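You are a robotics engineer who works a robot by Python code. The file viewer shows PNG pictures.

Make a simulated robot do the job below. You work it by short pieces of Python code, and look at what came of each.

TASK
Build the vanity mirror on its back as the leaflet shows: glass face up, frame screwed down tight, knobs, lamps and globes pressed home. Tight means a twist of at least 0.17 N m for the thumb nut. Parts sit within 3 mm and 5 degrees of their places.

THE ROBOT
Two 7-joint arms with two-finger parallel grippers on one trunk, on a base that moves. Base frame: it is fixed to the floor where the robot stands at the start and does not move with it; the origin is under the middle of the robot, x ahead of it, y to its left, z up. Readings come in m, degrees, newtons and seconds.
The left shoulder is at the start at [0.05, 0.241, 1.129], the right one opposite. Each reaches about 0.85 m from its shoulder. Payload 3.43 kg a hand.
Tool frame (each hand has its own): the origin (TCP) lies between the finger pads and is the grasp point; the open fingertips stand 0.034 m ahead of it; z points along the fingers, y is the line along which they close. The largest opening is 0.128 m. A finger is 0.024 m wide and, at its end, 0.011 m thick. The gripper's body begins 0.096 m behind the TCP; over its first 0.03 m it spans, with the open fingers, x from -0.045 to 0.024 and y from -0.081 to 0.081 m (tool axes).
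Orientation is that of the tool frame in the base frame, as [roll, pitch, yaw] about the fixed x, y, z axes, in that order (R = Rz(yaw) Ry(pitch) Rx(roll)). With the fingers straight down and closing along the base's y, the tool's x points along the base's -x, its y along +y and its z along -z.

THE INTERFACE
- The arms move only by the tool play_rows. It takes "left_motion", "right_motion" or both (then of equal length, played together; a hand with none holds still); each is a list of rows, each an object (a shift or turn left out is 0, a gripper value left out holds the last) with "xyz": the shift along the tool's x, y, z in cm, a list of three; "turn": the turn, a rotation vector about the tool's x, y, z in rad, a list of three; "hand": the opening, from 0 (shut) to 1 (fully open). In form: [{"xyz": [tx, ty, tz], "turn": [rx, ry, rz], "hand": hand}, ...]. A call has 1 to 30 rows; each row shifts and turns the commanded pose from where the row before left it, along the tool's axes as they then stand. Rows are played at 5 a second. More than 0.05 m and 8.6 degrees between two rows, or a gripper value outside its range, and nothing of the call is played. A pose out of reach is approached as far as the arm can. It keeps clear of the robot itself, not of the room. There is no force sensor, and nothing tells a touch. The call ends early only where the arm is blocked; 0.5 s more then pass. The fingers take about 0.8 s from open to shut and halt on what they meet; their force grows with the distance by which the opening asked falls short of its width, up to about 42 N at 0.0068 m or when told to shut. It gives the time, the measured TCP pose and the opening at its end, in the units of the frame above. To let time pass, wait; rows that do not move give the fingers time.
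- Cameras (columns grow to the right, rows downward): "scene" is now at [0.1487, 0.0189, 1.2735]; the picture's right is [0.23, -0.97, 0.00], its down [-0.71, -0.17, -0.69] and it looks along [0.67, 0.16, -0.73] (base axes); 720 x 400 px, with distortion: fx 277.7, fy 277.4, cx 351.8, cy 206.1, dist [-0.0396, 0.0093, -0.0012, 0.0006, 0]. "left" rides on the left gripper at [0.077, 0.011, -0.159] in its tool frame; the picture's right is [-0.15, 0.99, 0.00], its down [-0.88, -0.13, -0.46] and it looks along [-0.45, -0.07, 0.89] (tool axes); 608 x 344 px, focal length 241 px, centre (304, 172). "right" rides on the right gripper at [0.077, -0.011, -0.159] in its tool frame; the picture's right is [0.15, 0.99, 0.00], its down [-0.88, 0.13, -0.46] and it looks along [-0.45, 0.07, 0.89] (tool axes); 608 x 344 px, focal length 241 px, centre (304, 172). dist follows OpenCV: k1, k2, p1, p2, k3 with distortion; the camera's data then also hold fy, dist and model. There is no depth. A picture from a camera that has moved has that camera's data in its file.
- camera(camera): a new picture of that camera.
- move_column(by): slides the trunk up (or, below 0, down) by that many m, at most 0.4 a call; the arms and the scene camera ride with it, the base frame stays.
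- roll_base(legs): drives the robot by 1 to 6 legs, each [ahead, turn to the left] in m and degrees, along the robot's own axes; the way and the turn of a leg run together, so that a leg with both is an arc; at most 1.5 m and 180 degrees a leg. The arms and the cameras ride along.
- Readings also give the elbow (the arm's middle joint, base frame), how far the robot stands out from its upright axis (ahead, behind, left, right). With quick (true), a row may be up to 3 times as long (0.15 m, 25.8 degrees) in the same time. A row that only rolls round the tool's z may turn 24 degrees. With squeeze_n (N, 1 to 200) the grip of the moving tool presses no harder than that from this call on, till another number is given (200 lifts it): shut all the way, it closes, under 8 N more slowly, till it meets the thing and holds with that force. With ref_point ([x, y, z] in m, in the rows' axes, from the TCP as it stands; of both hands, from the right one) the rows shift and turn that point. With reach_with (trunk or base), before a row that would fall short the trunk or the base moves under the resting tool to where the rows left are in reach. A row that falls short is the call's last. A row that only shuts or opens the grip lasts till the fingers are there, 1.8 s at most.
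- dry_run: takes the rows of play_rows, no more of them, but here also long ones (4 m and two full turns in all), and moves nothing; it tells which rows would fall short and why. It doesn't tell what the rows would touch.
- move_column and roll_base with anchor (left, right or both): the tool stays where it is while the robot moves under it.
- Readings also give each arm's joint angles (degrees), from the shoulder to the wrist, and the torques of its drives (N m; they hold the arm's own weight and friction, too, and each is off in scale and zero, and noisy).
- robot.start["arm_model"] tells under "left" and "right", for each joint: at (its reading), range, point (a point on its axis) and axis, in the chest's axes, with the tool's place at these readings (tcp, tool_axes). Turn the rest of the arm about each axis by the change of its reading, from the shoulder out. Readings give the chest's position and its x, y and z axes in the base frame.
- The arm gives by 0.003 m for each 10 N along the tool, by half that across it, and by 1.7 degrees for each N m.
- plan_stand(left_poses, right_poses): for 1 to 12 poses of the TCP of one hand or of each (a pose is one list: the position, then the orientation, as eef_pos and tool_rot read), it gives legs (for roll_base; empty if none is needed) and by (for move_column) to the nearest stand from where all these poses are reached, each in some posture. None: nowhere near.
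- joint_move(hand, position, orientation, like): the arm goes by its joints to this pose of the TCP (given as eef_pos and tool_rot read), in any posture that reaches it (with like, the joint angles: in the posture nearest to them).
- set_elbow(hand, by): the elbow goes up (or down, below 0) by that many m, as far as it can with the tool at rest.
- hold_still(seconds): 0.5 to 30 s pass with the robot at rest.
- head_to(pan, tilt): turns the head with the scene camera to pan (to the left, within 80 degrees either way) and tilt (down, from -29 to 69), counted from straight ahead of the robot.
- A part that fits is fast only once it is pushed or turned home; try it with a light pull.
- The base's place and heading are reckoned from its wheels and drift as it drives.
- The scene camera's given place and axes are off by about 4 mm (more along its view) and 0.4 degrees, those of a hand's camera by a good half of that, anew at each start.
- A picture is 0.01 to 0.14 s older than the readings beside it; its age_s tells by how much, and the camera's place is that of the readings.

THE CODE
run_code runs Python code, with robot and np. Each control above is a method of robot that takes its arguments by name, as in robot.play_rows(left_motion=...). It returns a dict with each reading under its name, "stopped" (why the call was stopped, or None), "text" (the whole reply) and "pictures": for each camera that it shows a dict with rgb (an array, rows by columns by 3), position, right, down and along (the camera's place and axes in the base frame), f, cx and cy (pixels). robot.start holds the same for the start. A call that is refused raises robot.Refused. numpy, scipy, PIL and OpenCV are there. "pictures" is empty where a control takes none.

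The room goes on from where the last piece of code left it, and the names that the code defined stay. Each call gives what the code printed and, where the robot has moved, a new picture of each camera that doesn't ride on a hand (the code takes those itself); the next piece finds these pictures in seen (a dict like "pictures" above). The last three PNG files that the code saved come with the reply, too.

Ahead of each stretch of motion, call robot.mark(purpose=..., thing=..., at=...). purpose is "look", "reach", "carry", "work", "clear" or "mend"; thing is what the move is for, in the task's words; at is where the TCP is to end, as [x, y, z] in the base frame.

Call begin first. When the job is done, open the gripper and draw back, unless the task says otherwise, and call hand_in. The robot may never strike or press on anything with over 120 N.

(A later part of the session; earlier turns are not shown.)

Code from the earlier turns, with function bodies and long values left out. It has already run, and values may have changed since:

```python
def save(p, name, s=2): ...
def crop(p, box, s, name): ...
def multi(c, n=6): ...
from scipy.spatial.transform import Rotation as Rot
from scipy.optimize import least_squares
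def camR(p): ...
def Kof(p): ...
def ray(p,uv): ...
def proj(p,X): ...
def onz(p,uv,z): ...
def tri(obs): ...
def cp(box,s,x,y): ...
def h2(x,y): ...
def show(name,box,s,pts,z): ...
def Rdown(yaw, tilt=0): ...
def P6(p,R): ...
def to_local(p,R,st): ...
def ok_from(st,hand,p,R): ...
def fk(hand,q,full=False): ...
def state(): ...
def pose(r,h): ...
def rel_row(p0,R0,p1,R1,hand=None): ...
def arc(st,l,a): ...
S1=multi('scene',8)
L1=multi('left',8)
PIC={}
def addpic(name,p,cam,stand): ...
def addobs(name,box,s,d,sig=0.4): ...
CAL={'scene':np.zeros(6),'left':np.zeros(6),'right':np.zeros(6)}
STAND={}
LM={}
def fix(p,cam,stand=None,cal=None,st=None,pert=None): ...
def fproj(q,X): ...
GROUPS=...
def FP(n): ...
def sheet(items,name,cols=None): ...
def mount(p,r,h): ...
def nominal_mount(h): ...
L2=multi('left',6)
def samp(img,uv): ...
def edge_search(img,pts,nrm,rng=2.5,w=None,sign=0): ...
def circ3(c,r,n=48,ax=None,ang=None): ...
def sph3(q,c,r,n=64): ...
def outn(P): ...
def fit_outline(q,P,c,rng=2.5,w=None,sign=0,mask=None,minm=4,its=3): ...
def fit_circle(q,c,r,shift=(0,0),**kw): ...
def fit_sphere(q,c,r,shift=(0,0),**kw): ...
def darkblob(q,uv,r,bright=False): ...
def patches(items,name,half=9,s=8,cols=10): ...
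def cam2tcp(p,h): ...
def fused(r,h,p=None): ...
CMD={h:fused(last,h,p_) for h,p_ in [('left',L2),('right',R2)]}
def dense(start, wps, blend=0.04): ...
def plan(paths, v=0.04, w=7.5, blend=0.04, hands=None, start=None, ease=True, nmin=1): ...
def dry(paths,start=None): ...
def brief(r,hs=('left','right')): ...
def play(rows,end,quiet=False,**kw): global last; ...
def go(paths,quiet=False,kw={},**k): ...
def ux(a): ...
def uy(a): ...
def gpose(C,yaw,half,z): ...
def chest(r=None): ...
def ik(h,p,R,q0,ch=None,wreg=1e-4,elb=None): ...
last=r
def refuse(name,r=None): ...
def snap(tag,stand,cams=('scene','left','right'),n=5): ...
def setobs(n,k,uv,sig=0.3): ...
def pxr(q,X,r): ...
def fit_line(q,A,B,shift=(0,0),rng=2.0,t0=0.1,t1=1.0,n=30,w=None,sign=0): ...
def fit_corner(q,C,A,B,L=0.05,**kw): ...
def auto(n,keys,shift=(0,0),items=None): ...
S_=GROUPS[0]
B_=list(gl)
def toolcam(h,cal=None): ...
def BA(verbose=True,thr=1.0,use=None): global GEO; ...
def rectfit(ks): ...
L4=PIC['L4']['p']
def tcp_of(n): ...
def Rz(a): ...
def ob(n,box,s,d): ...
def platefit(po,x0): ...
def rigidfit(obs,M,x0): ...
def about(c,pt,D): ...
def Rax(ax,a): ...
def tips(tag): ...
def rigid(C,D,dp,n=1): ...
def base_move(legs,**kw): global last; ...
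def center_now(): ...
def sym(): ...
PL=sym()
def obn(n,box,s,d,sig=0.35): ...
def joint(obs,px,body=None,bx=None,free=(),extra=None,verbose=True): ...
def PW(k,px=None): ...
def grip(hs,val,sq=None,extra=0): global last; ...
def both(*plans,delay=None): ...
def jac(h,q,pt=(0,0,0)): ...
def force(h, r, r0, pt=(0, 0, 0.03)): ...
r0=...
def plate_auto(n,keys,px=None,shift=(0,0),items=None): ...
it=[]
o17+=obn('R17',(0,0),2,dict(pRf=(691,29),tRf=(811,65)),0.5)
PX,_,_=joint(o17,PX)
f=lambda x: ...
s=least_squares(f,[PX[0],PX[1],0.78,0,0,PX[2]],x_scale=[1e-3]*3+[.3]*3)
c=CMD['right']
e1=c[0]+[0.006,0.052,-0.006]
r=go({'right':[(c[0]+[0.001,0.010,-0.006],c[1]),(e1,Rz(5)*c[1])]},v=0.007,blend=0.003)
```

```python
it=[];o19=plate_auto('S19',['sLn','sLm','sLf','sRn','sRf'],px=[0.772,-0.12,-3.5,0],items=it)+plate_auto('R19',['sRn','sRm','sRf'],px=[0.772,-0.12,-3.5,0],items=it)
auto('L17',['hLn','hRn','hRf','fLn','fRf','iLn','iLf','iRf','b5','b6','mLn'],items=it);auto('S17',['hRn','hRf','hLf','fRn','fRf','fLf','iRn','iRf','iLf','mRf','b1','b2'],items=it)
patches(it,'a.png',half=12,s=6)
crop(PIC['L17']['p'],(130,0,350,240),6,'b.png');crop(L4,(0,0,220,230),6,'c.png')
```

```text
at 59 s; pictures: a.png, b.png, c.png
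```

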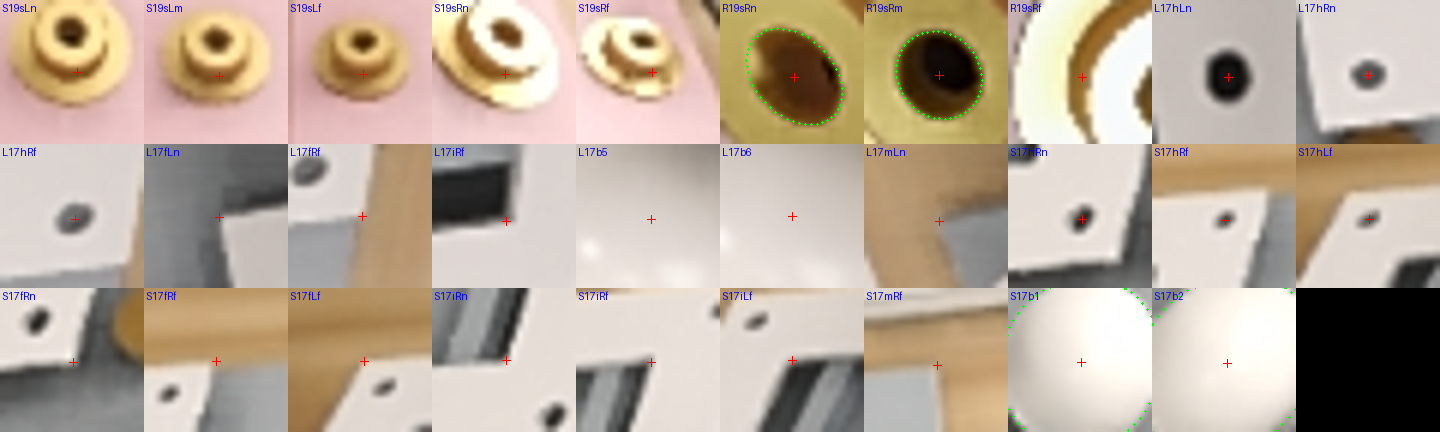

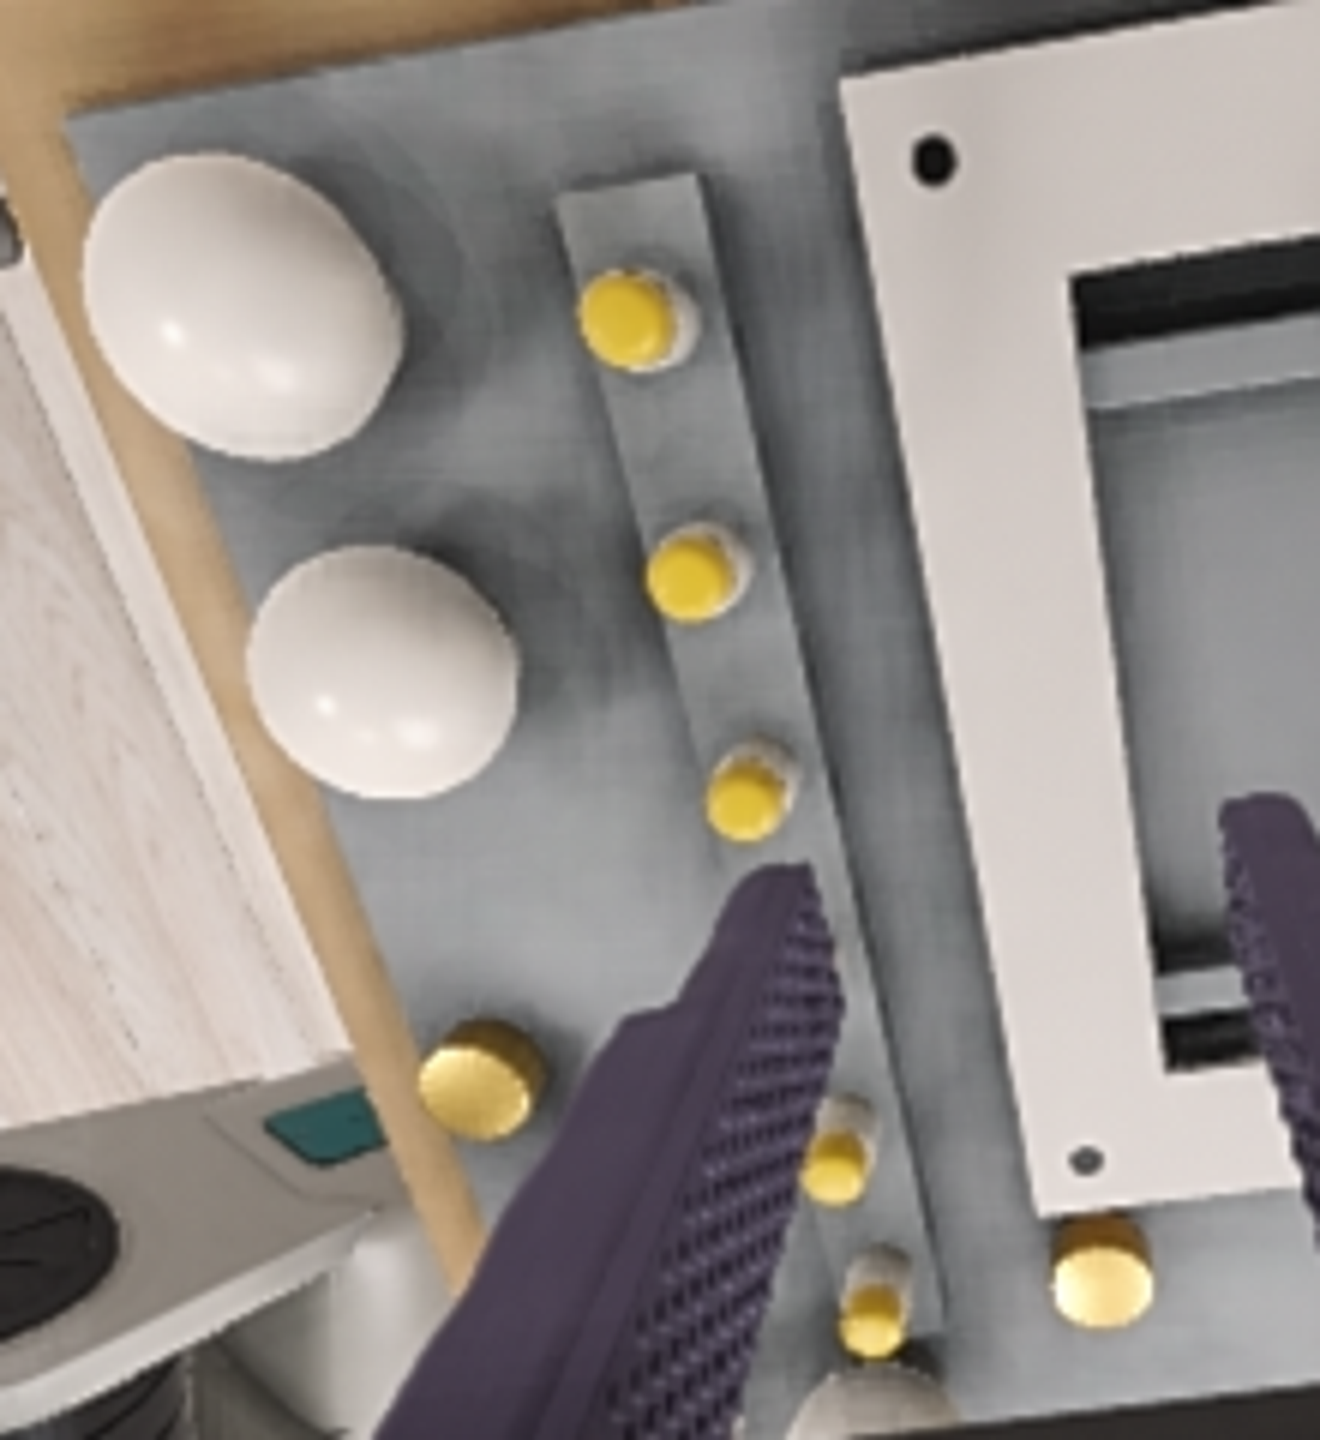

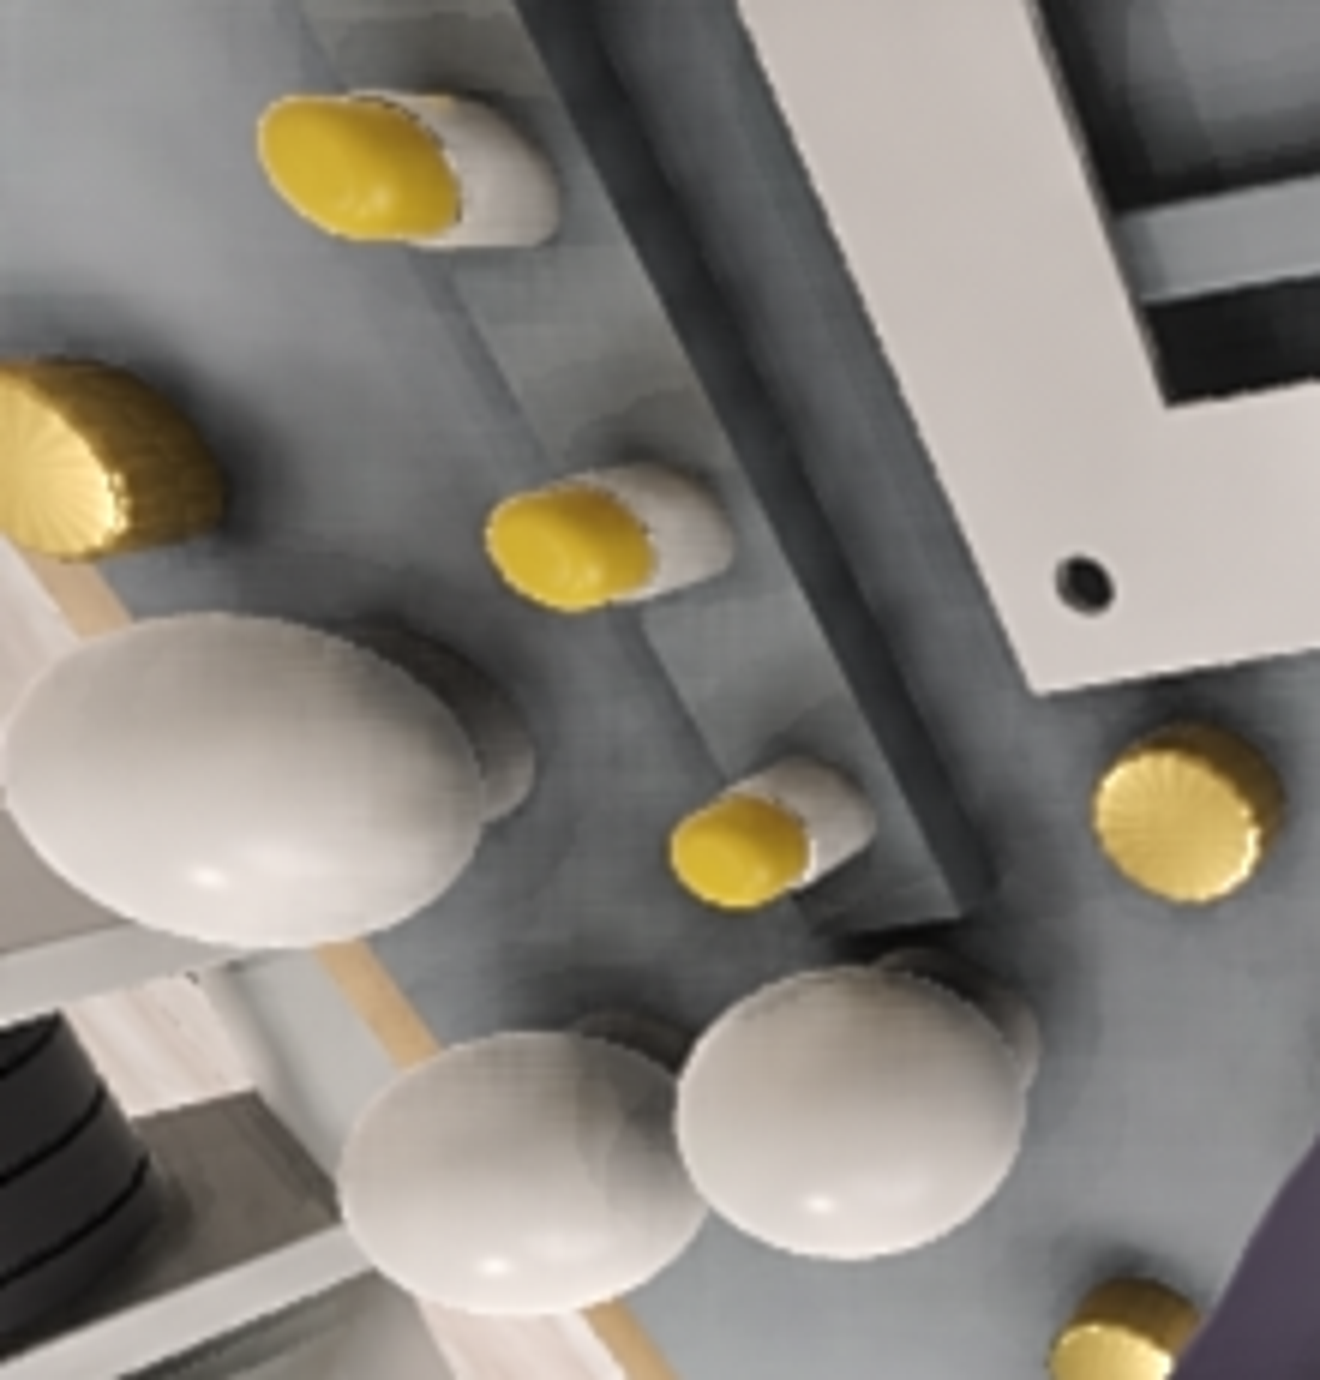

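```python
addobs('L17',(130,0),6,dict(l6=(624,322),l5=(687,582),l4=(743,806),l2=(834,1177),l1=(871,1329),n4=(475,1093),n2=(1102,1287),rkLn=(555,193),rkLf=(696,172),rkRf=(946,1333),iLn=(1068,275),iRn=(1166,1072)),0.5)
addobs('L4',(0,0),6,dict(l3=(318,160),l2=(548,553),l1=(722,865),rkRf=(960,917)),0.7)
addobs('L1',(120,10),5,dict(l1=(809,534),l2=(932,513),l3=(1054,489),l4=(1183,468),l5=(1311,443),l6=(1443,421),rkLf=(1482,437)),0.5)
addobs('S1',(140,170),5,dict(l6=(251,432),l5=(339,451),l4=(427,470),l3=(520,490),l2=(615,509),l1=(712,530),rkLn=(212,472)),0.5)
GROUPS.append(['l%d'%i for i in range(1,7)]);GROUPS.append(['rkLn','rkLf','rkRf'])
for k in GROUPS[-1]+GROUPS[-2]: LM.pop(k,None)
sd=BA(False);print(STAND,CAL)
for k in GROUPS[-1]+GROUPS[-2]+GROUPS[6]+GROUPS[7]+B_: print(k,LM[k],(sd[k]*1e3).round(1))
FC,fy,_,_=rectfit(['fLn','fRn','fRf','fLf']);print(FC,fy)
for k in ['l3','l4','l5','rkLf','rkRf']: print(k,Rz(-fy).apply(LM[k]-FC)*1e3)
def plate_find(ns_keys,px):
    # coarse search, then fine
    best=None
    for it_ in range(2):
        o=[]
        for n,ks in ns_keys: o+=plate_auto(n,ks,px=px)
        px,_,_=joint(o,px,verbose=it_==1)
    return px,o
px=joint(obn('R19',(0,0),2,dict(sRn=(259,145),sRm=(519,187),sRf=(758,229)))+obn('S19',(0,0),1,dict(sLn=(371.5,303),sLf=(370,229),sRn=(534,305))),[0.772,-0.12,-3.5])[0]
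PX,o19=plate_find([('S19',['sLn','sLm','sLf','sRn','sRf']),('R19',['sRn','sRm','sRf'])],px)
T,R=tcp_of('L17');print((T-CMD['left'][0])*1e3,np.degrees((R*CMD['left'][1].inv()).as_rotvec()))
```

```text
{1: array([ 0.0007, -0.0007, -0.0007]), 3: array([ 0.0002, -0.0006,  0.0011])} {'scene': array([-0.0022,  0.0015,  0.0067,  0.0005, -0.0097,  0.0026]), 'left': array([ 0.0024, -0.0007,  0.0016,  0.0001,  0.0023,  0.0037]), 'right': array([ 0.0026,  0.0033,  0.0007, -0.0032,  0.0026, -0.0009])}
rkLn [0.609  0.5569 0.7802] [0.8 0.8 1.4]
rkLf [0.6323 0.5584 0.7801] [0.7 0.8 1.4]
rkRf [0.6502 0.3191 0.7801] [0.8 0.9 1.4]
l1 [0.6366 0.3375 0.8012] [0.5 0.6 1.1]
l2 [0.6339 0.3776 0.8012] [0.5 0.6 1.1]
l3 [0.6302 0.4179 0.8012] [0.6 0.6 1.1]
l4 [0.6279 0.4575 0.8012] [0.6 0.7 1.1]
l5 [0.6247 0.4972 0.8012] [0.6 0.7 1.1]
l6 [0.6219 0.5372 0.8012] [0.7 0.8 1.1]
n1 [0.7876 0.3196 0.7791] [0.4 0.5 1.1]
n2 [0.6871 0.3305 0.7791] [0.4 0.5 1.1]
n3 [0.6448 0.2277 0.7791] [0.5 0.6 1.1]
n4 [0.5537 0.3915 0.7791] [0.6 0.6 1.1]
k1 [0.5908 0.116  0.7837] [0.5 0.5 1.1]
k2 [0.5873 0.1639 0.7837] [0.5 0.5 1.1]
b1 [0.6586 0.1648 0.7933] [0.3 0.4 1. ]
b2 [0.6323 0.294  0.7933] [0.4 0.5 1. ]
b3 [0.5785 0.2874 0.7933] [0.4 0.5 1. ]
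b4 [0.5736 0.3511 0.7933] [0.4 0.5 1. ]
b5 [0.5662 0.4837 0.7933] [0.5 0.6 1. ]
b6 [0.5593 0.5426 0.7933] [0.6 0.7 1. ]
[0.7694 0.4679 0.7805] 4.360636658524811
l3 [-142.5471  -39.2792   20.7267]
l4 [-141.9097    0.3644   20.6772]
l5 [-142.0674   40.1827   20.67  ]
rkLf [-129.8079  100.6135   -0.351 ]
rkRf [-130.1577 -139.3805   -0.3792]
plate [ 0.7817 -0.1167 -3.6647 -0.0003] rms 0.43 [('S19', 'sLf', [-0.3, -1.1])]
plate [ 0.7818 -0.1166 -3.705   0.0004] rms 0.04 []
[-1.1464 -2.5891  0.7496] [0.2534 0.3934 0.2448]
at 59 s; pictures: none, as the robot has not moved
```

```python
T,R=tcp_of('L17');CMD['left']=((T+CMD['left'][0])/2,Rot.concatenate([R,CMD['left'][1]]).mean())
FG=FC-ux(fy)*0.0878;zf=FC[2]-0.0065+0.034
c=CMD['right'];obsR=np.r_[PW(np.array([0.0,-0.17,0]))[:2],0.865]
pr=[(c[0]+[0,-0.014,0.002],c[1]),(c[0]+[0,-0.012,0.045],c[1]),(obsR,Rdown(PX[2]-90,-8))]
pl=[(np.r_[FG[:2],0.85],Rdown(fy-90)),(np.r_[FG[:2],zf],Rdown(fy-90))]
robot.mark(purpose='reach',thing='frame',at=pl[-1][0].tolist())
r=play(*both(plan({'right':pr},v=[0.007,0.02,0.02],blend=0.005),plan({'left':pl},v=[0.02,0.008],hands={'left':(0.047/0.128,0,0.01)})))
snap('20',3,n=4);save(PIC['L20']['p'],'b.png',2);save(PIC['R20']['p'],'c.png',2)
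```

```text
t 61.9 stopped None chest z 1.1307
right [ 0.7683 -0.2862  0.8654] err mm [-2.5  0.1  0.4] deg [0.1 0.2 0. ] open 0.0 
   q [85.3, 45.8, -89.0, 84.2, -85.6, 84.1, -64.3] tau [14.37, 0.54, 6.0, 0.24, 0.2, -0.14, 0.14]
left [0.6798 0.4616 0.8159] err mm [-2.   0.3  7.9] deg [ 0.1 -1.1 -0.1] open 0.0464 
   q [81.1, 112.3, -102.3, 132.6, 77.6, -72.0, -47.8] tau [-1.2, -0.59, 1.34, -0.61, -0.12, 0.9, -0.05]
{"left joints allow a turn about the tool's z of": [120.0, -220.0], "right joints allow a turn about the tool's z of": [240.0, -100.0]}
at 62 s; pictures: scene, b.png, c.png
```

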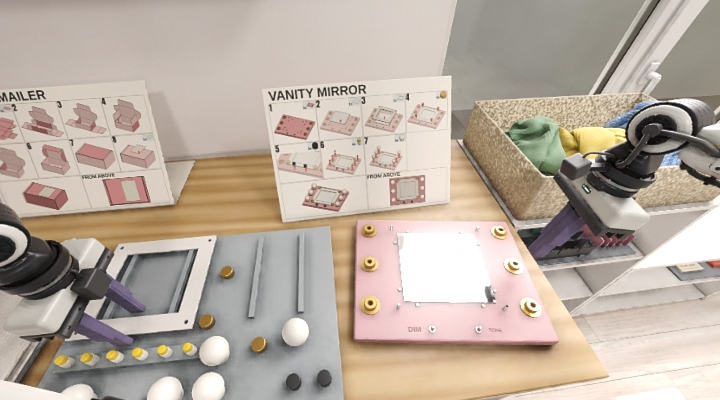

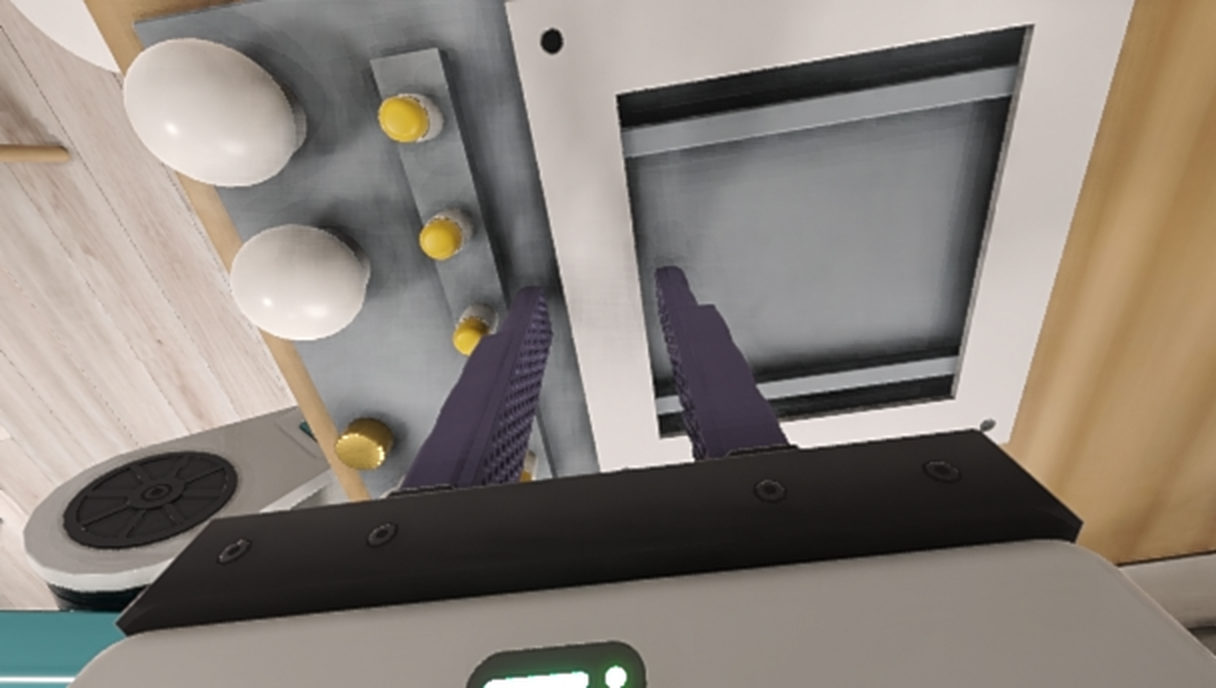

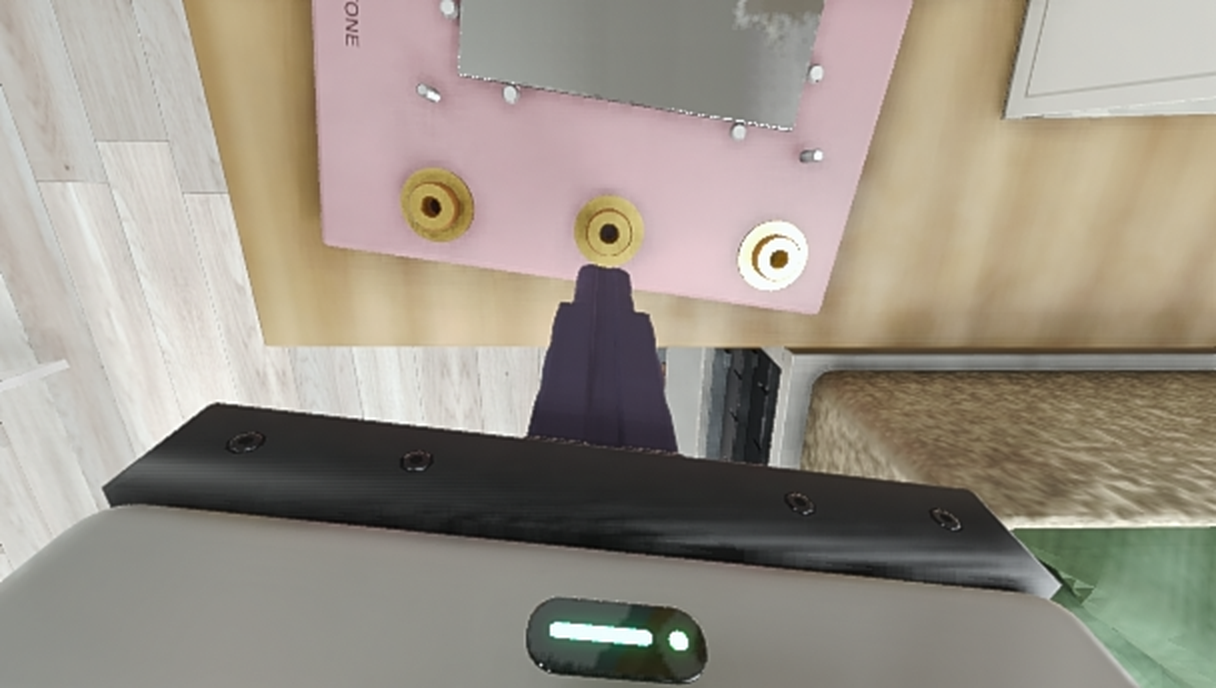

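```python
it=[];auto('L20',['hLn','iLn','iLf','iRf','b5','b6'],items=it);auto('S20',['hRn','hRf','hLf','fRn','fRf','fLf','iRn','iRf','iLf','mRf','b1','b2'])
sd=BA(False)
T,R=tcp_of('L20');print(T,Rz(-fy).apply(T-FC)*1e3)
for y in (-0.0232,-0.0342,0.0232): print(y,Rz(-fy).apply(T+R.apply([0,y,0.034])-FC)*1e3)
rL={'left_joint torques':[0.6,0.7,5.3,-0.5,-0.14,-0.1,0.02]}
print(force('left',last,rL))
q=FP('L20');print('l4 now',onz(q,h2(466,339),0.8012),LM['l4'])
# finger back profile from the silhouette (plane x=+0.012)
t=toolcam('left')
for xy in [(528,287),(512,305),(501,332),(484,338),(467,365),(440,420),(405,485),(682,268),(697,303),(716,306),(745,350),(785,440)]:
    v=ray(t,h2(*xy));X=t['position']+v*(0.0115-t['position'][0])/v[0];print(xy,(X*1e3).round(1),round(abs(X[1])*1e3-23.2,1))
crop(PIC['L20']['p'],(190,110,370,250),8,'a.png');crop(PIC['S20']['p'],(50,270,210,390),8,'b.png')
```

```text
[0.6806 0.4608 0.8159] [-89.0727  -0.3358  35.4024]
-0.0232 [-111.5813   -0.2441    0.941 ]
-0.0342 [-122.579    -0.2034    0.7189]
0.0232 [-65.191   -0.4155   1.8778]
[  2.9251  -2.5705 -19.1876  -0.0749]
l4 now [0.6267 0.4577 0.8012] [0.6279 0.4575 0.8012]
(528, 287) [ 11.5 -29.8  34.2] 6.6
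(512, 305) [ 11.5 -33.4  15.6] 10.2
(501, 332) [ 11.5 -32.8  -8.9] 9.6
(484, 338) [ 11.5 -38.1 -11.9] 14.9
(467, 365) [ 11.5 -39.1 -30.2] 15.9
(440, 420) [ 11.5 -38.6 -58.4] 15.4
(405, 485) [ 11.5 -38.9 -81.2] 15.7
(682, 268) [11.5 34.6 30.2] 11.4
(697, 303) [11.5 34.4 -7.3] 11.2
(716, 306) [ 11.5  39.9 -11.9] 16.7
(745, 350) [ 11.5  41.3 -43.3] 18.1
(785, 440) [ 11.5  39.6 -81.3] 16.4
at 62 s; pictures: a.png, b.png
```

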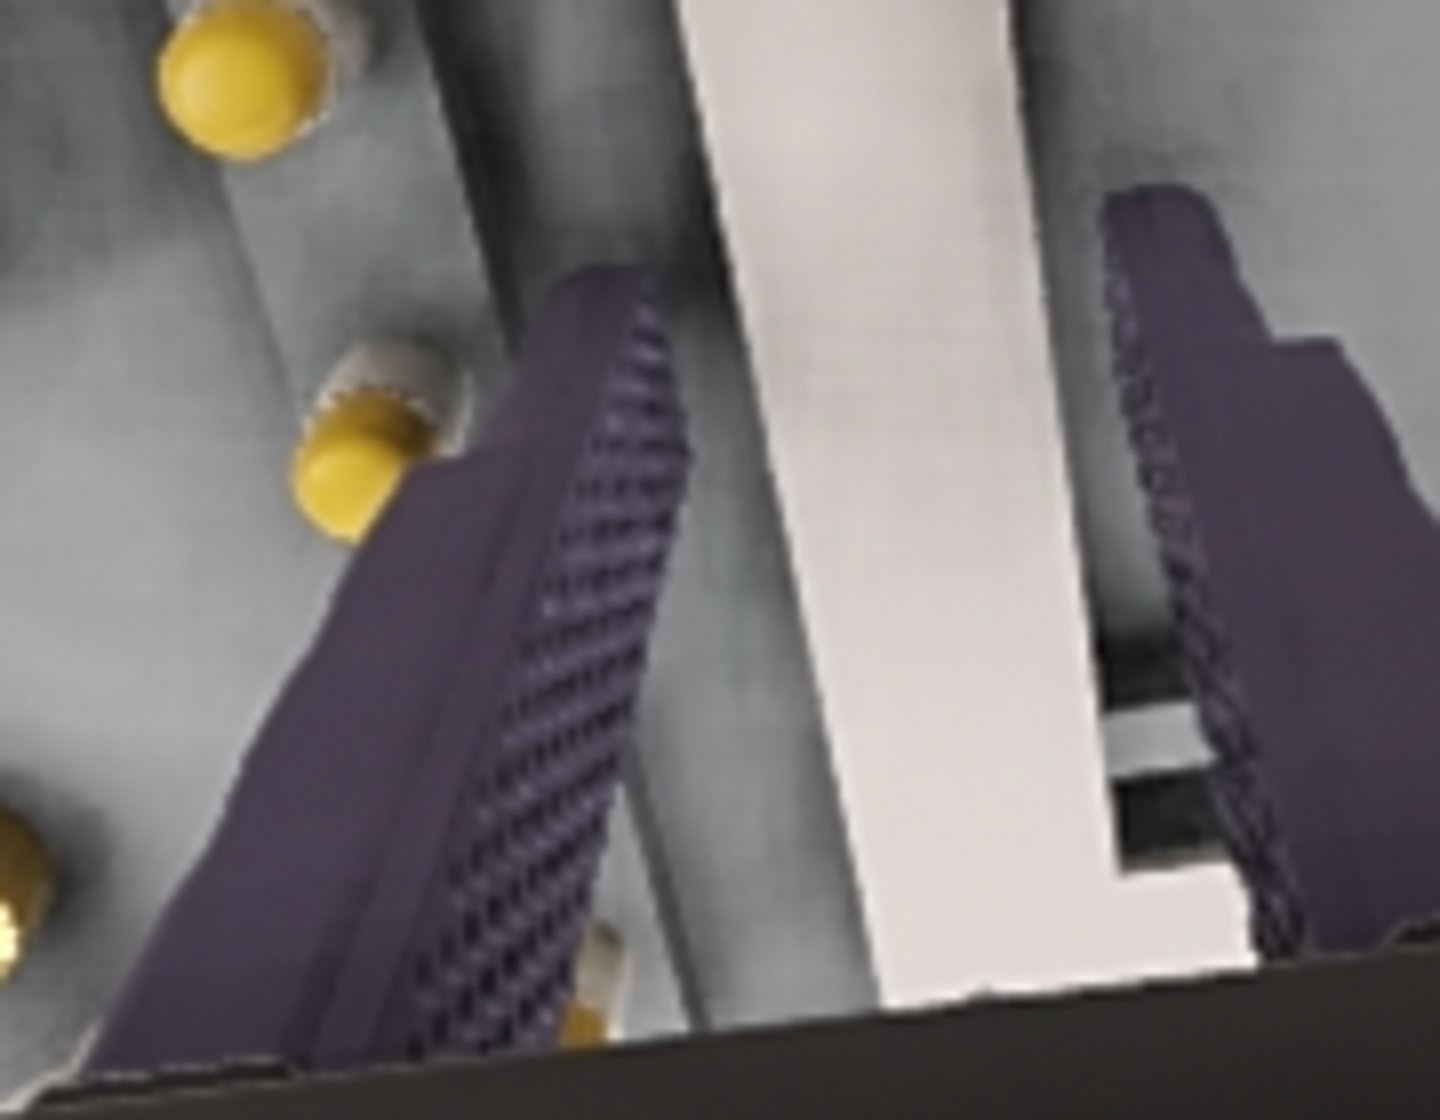

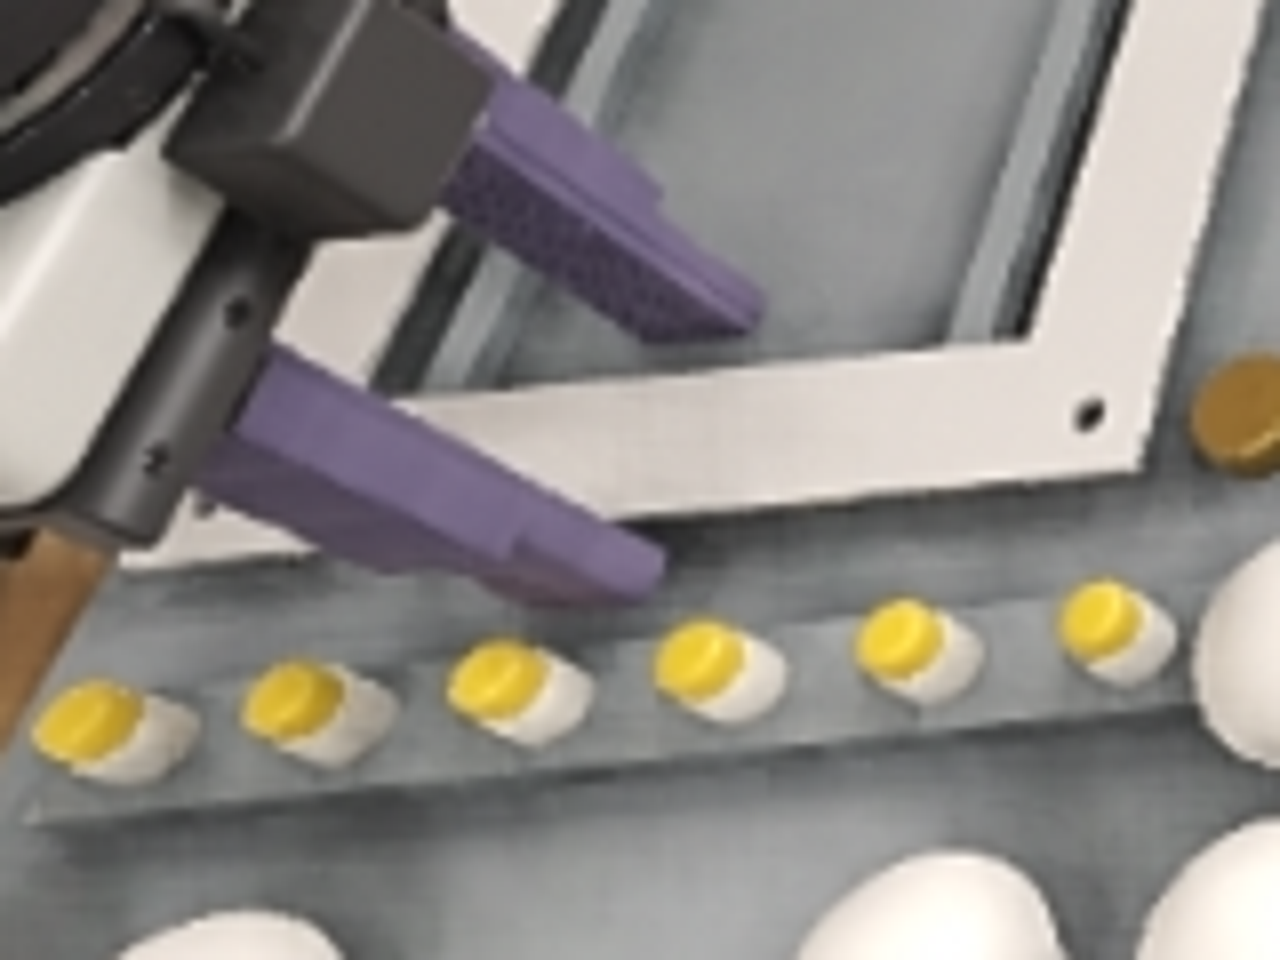

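```python
GD={'left':[([-24.5,131.9,38.8,119.8,126.2,-77.6,48.7],[7.51,4.58,4.86,-3.64,0.01,0.0,-0.06]),([-24.4,131.9,38.7,119.9,126.2,-77.6,48.7],[7.85,4.17,4.7,-3.7,-0.04,0.04,-0.03]),
 ([89.7,59.8,-85.0,108.1,92.4,-92.8,-29.8],[10.48,-0.4,6.53,-0.59,0.05,0.12,-0.03]),([82.2,58.8,-91.9,106.3,84.8,-81.2,-30.4],[10.37,1.09,6.42,0.79,-0.11,0.07,-0.01]),
 ([80.3,-0.5,-88.9,60.5,84.3,-86.8,-25.2],[13.87,-0.67,5.49,0.77,-0.02,-0.02,-0.01]),([81.0,8.7,-90.6,73.4,82.3,-85.6,-20.8],[13.95,-1.21,6.16,0.95,-0.08,-0.06,0.02]),
 ([79.7,22.7,-91.4,101.1,79.6,-86.4,10.3],[12.14,-0.95,6.34,0.7,0.04,-0.06,-0.06]),([83.0,114.6,-84.3,134.4,91.8,-87.8,-49.6],[0.48,0.66,5.46,-0.57,-0.14,-0.1,0.02])],
 'right':[([92.8,22.6,-68.4,96.2,-84.7,112.1,-104.9],[13.77,-0.06,5.51,-0.48,0.1,-0.04,0.11]),([92.8,22.7,-68.4,96.2,-84.7,112.1,-104.9],[13.7,-0.6,5.36,-0.7,0.05,-0.04,0.13]),
 ([93.2,-1.7,-89.3,67.2,-86.1,90.0,-32.7],[14.63,0.05,5.65,-0.41,0.03,-0.17,0.15]),([84.9,-4.2,-94.7,63.3,-91.4,82.1,-34.4],[14.89,-0.72,5.25,0.25,0.08,-0.16,0.13]),
 ([83.3,46.8,-94.3,93.5,-93.6,81.0,-49.2],[12.92,0.4,5.89,0.03,0.13,-0.06,0.13]),([83.4,47.2,-93.7,85.1,-93.8,81.3,-55.7],[13.84,0.32,5.94,0.19,0.05,-0.08,0.13]),
 ([83.4,38.6,-93.6,84.4,-94.6,82.0,-65.0],[14.3,-0.08,5.88,0.21,0.02,-0.09,0.16]),([82.3,41.9,-93.6,66.4,-90.4,79.6,-73.9],[15.55,0.56,5.21,-0.13,0.1,-0.02,0.14]),([85.3,45.8,-89.0,84.2,-85.6,84.1,-64.3],[14.37,0.54,6.0,0.24,0.2,-0.14,0.14])]}
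def greg(h,q):
    def zz(q):
        p,R,pts=fk(h,q,True);return np.array([pts[3][2],pts[5][2],p[2]])
    q=np.array(q,float);z0=zz(q);return np.array([(zz(q+0.01*np.eye(7)[i])-z0)/np.radians(0.01) for i in range(7)])
TW=1/np.array([.4,.4,.3,.3,.08,.08,.04]);GM={}
def gfit(h):
    A=np.vstack([np.c_[greg(h,q),np.eye(7)]*TW[:,None] for q,t in GD[h]]);b=np.concatenate([np.array(t)*TW for q,t in GD[h]])
    GM[h]=np.linalg.lstsq(A,b,rcond=None)[0];return ((A@GM[h]-b).reshape(-1,7)/TW).std(0)
for h in GD: print(h,gfit(h),GM[h])
def tau_ext(h,r): return np.array(r[h+'_joint torques'])-np.c_[greg(h,r[h+'_joint angles']),np.eye(7)]@GM[h]
def frc(h,r=None,pt=(0,0,0.03)):
    r=r or last;J=jac(h,r[h+'_joint angles'],np.array(pt));d=tau_ext(h,r);A=np.c_[J[:3].T,J[5]];x=np.linalg.lstsq(A*TW[:,None],d*TW,rcond=None)[0]
    return x.round(2),round(float(np.linalg.norm((A@x-d)*TW)),1)
print(tau_ext('left',last))
for y in (-0.06,-0.03,0,0.03,0.06): print(y,frc('left',pt=(0,y,0.034)))
print(last['left_elbow'])
```

```text
left [0.2572 0.4026 0.1192 0.234  0.0713 0.0517 0.0292] [20.0487 11.8872  7.4056 -0.6814 -0.1736  0.0413 -0.1779 -0.0587 -0.0123 -0.02  ]
right [0.2457 0.217  0.0925 0.1334 0.0303 0.036  0.0134] [20.7323 14.3822  5.6764 -0.1834 -0.2348 -0.8032 -0.185   0.0532 -0.0712  0.1356]
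[-1.9008 -1.9482 -3.6927 -1.4388 -0.0428  0.8909 -0.03  ]
-0.06 (array([ -0.68,  -1.87, -18.28,  -0.12]), 5.1)
-0.03 (array([  1.2 ,  -1.8 , -19.18,  -0.07]), 3.8)
0 (array([  3.25,  -1.73, -19.86,  -0.02]), 2.4)
0.03 (array([  5.39,  -1.64, -20.28,   0.04]), 1.1)
0.06 (array([  7.54,  -1.56, -20.39,   0.1 ]), 1.1)
[0.4421, 0.6221, 1.1479]
at 62 s; pictures: none, as the robot has not moved
```

```python
c=CMD['left'];up=(c[0]+[0.001,0,0.011],c[1])
robot.mark(purpose='mend',thing='frame',at=(c[0]+[0.001,0,0.004]).tolist())
r=go({'left':[up]},v=0.006,quiet=True);r=grip(['left'],0.039/0.128);brief(r,('left',));print(frc('left'))
r=go({'left':[(c[0]+[0.001,0,0.004],c[1])]},v=0.003)
for y in (-0.03,0,0.03): print(y,frc('left',pt=(0,y,0.034)))
snap('21',3,('left',),n=4);crop(PIC['L21']['p'],(190,110,370,250),8,'a.png')
```

```text
t 63.5 stopped None chest z 1.1323
left [0.6829 0.4627 0.8195] err mm [0.1 1.4 0.5] deg [-0.2 -0.2 -0.2] open 0.0389 
   q [81.2, 111.9, -101.0, 132.1, 79.4, -73.4, -48.5] tau [1.18, 1.57, 5.14, 0.67, -0.06, 0.01, -0.02]
{"left joints allow a turn about the tool's z of": [120.0, -220.0]}
(array([0.06, 0.03, 0.59, 0.  ]), 0.9)
t 64.5 stopped None chest z 1.1322
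left [0.6828 0.4629 0.8144] err mm [-0.   1.6  2.4] deg [-0.2 -0.5 -0.2] open 0.039 
   q [80.7, 111.7, -101.6, 132.0, 78.5, -72.4, -48.0] tau [-0.66, 1.0, 2.54, 0.4, -0.07, 0.47, -0.03]
{"left joints allow a turn about the tool's z of": [120.0, -220.0]}
-0.03 (array([  0.19,  -1.07, -11.84,  -0.04]), 1.0)
0 (array([  1.43,  -1.02, -12.05,  -0.01]), 1.3)
0.03 (array([  2.68,  -0.97, -12.09,   0.03]), 2.0)
at 65 s; pictures: scene, a.png
```

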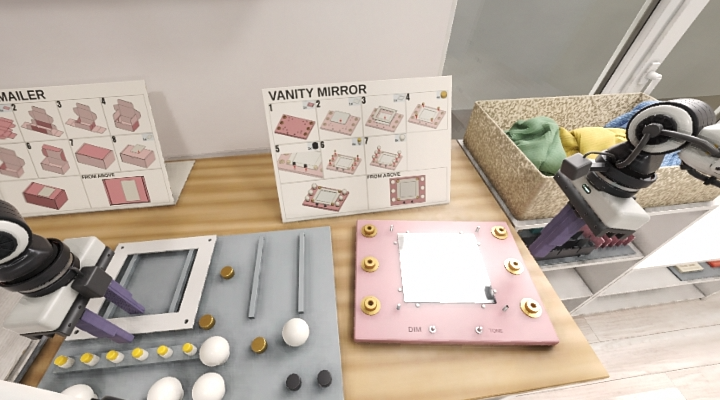

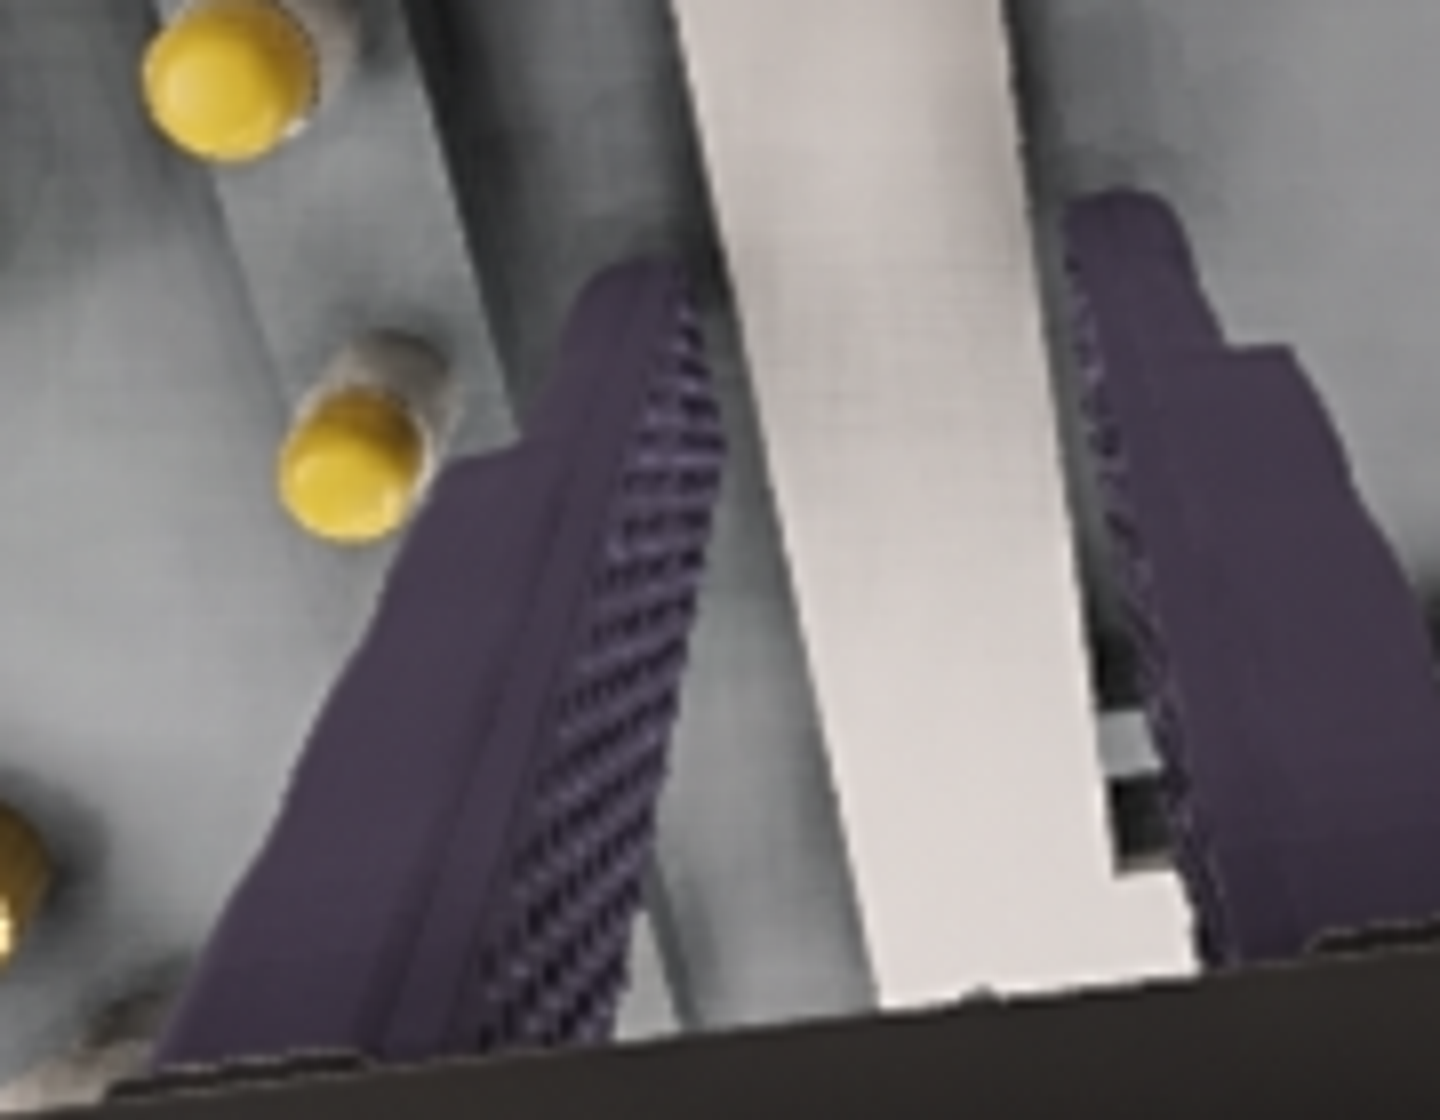

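```python
crop(L1,(400,0,500,200),6,'a.png');crop(L2,(440,0,540,170),6,'b.png');sheet([(S1,(110,165,260,305),6),(PIC['L20']['p'],(460,0,560,140),6)],'c.png')
q=FP('L20')
for uv in [(1032,27),(1023,31)]: print(Rz(-fy).apply(onz(q,h2(*uv),FC[2])-FC))
```

```text
[0.0733 0.0756 0.    ]
[0.0705 0.0749 0.    ]
at 65 s; pictures: a.png, b.png, c.png
```

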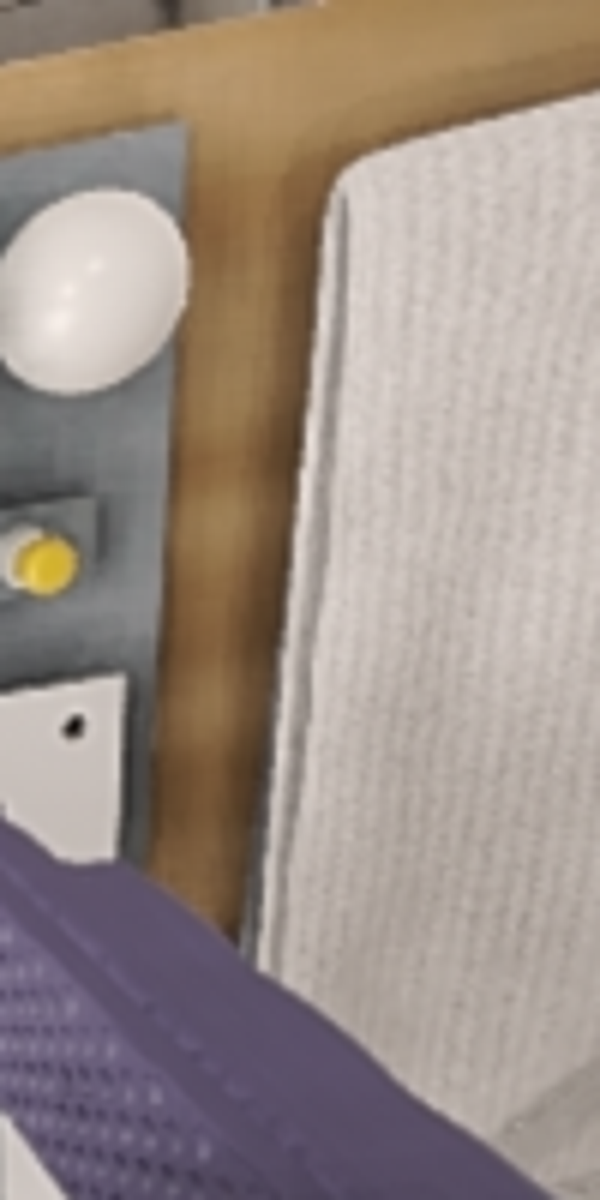

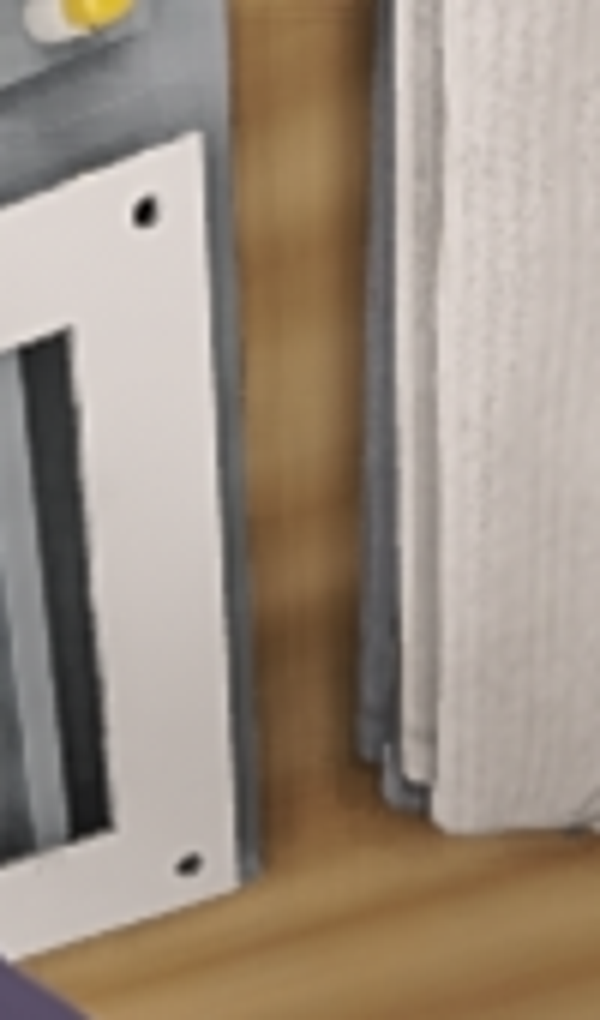

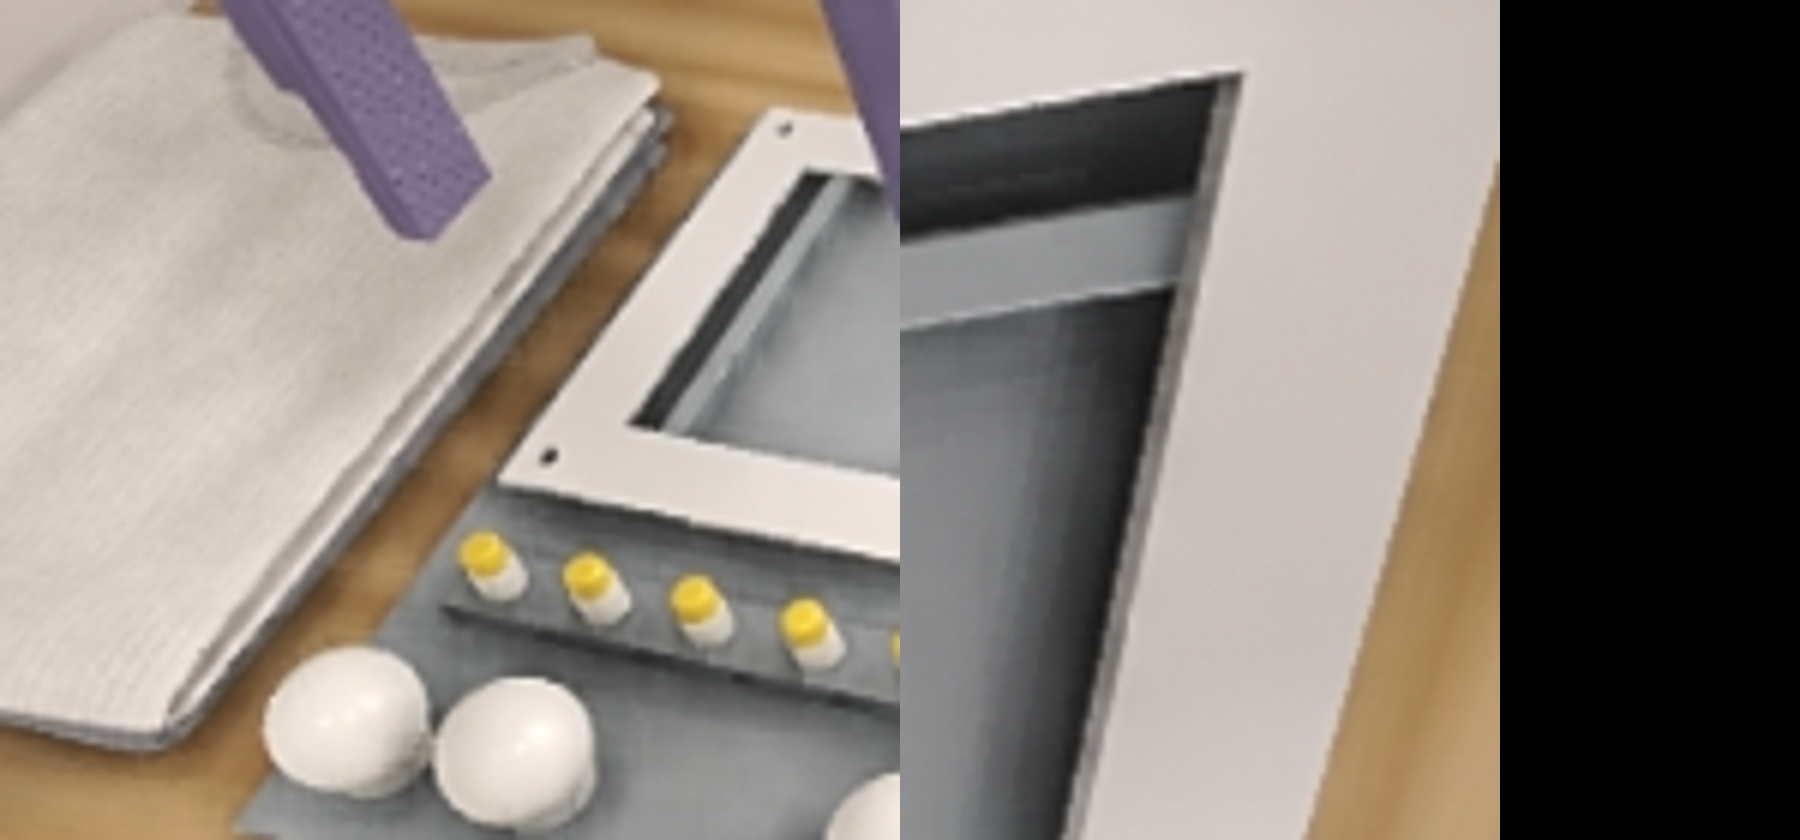

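```python
print('shirt',[Rz(-fy).apply(onz(FP('L2'),cp((440,0),6,*xy),0.78)-FC).round(3) for xy in [(370,200),(360,740)]])
WL,WR=0.10,0.05
def fpose(C,yaw,gap,z):
    # z: height of the frame's top face
    e,n=ux(yaw),uy(yaw);c=np.array([C[0],C[1],z-0.003])
    RL=Rdown(yaw-90,6);RR=Rax(e,14)*Rdown(yaw+180)
    return {'left':(c+n*(0.1095+gap)-RL.apply([-0.012,0,0.031]),RL),'right':(c-n*(0.1095+gap)-RR.apply([0,WR/2,0.031]),RR)}
pre=fpose(FC,fy,0.008,0.865)
st=np.array(last['robot x, y, heading']);TURN=37.0
def turned(p,a,st=None):
    st=np.array(last['robot x, y, heading']) if st is None else st;o=np.array([st[0],st[1],0]);return (o+Rz(a).apply(p[0]-o),Rz(a)*p[1])
rpre=turned((pre['right'][0]+[-0.02,-0.05,0],pre['right'][1]),-TURN);print(rpre[0],pre)
pl=[(CMD['left'][0]+[0,0,0.06],CMD['left'][1]),pre['left']]
pr=[(CMD['right'][0]+[-0.01,0.05,0.035],CMD['right'][1]),rpre]
print(dry({'left':pl}),dry({'right':pr}))
for nm,s in [('pick',fpose(FC,fy,0,FC[2]))]:
    for h in s:
        p_=turned(s[h],-TURN);q,e=ik(h,*p_,np.array([85,20,-90,80,85,-85,-20.] if h=='left' else [85,10,-90,80,-90,85,40.]));print(h,q.round(0),round(e,4))
print(dry({'right':pr+[turned(fpose(FC,fy,0,FC[2])['right'],-TURN)]}))
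```

```text
shirt [array([-0.074,  0.148, -0.   ]), array([ 0.069,  0.145, -0.   ])]
[0.8078 0.0197 0.8981] {'left': (array([0.7593, 0.6002, 0.8916]), Rotation.from_matrix(array([[-0.0756,  0.9971,  0.0079],
                            [ 0.9916,  0.076 , -0.1042],
                            [-0.1045,  0.    , -0.9945]]))), 'right': (array([0.777 , 0.3675, 0.8981]), Rotation.from_matrix(array([[ 0.9971,  0.0738, -0.0184],
                            [ 0.076 , -0.9675,  0.2412],
                            [-0.    , -0.2419, -0.9703]])))}
every row is in reach every row is in reach
left [ 79.  40. -87.  61.  91. -82. -87.] 0.0
right [ 78.  -2. -90.  64. -99.  72.  82.] 0.0
every row is in reach
at 65 s; pictures: scene
```

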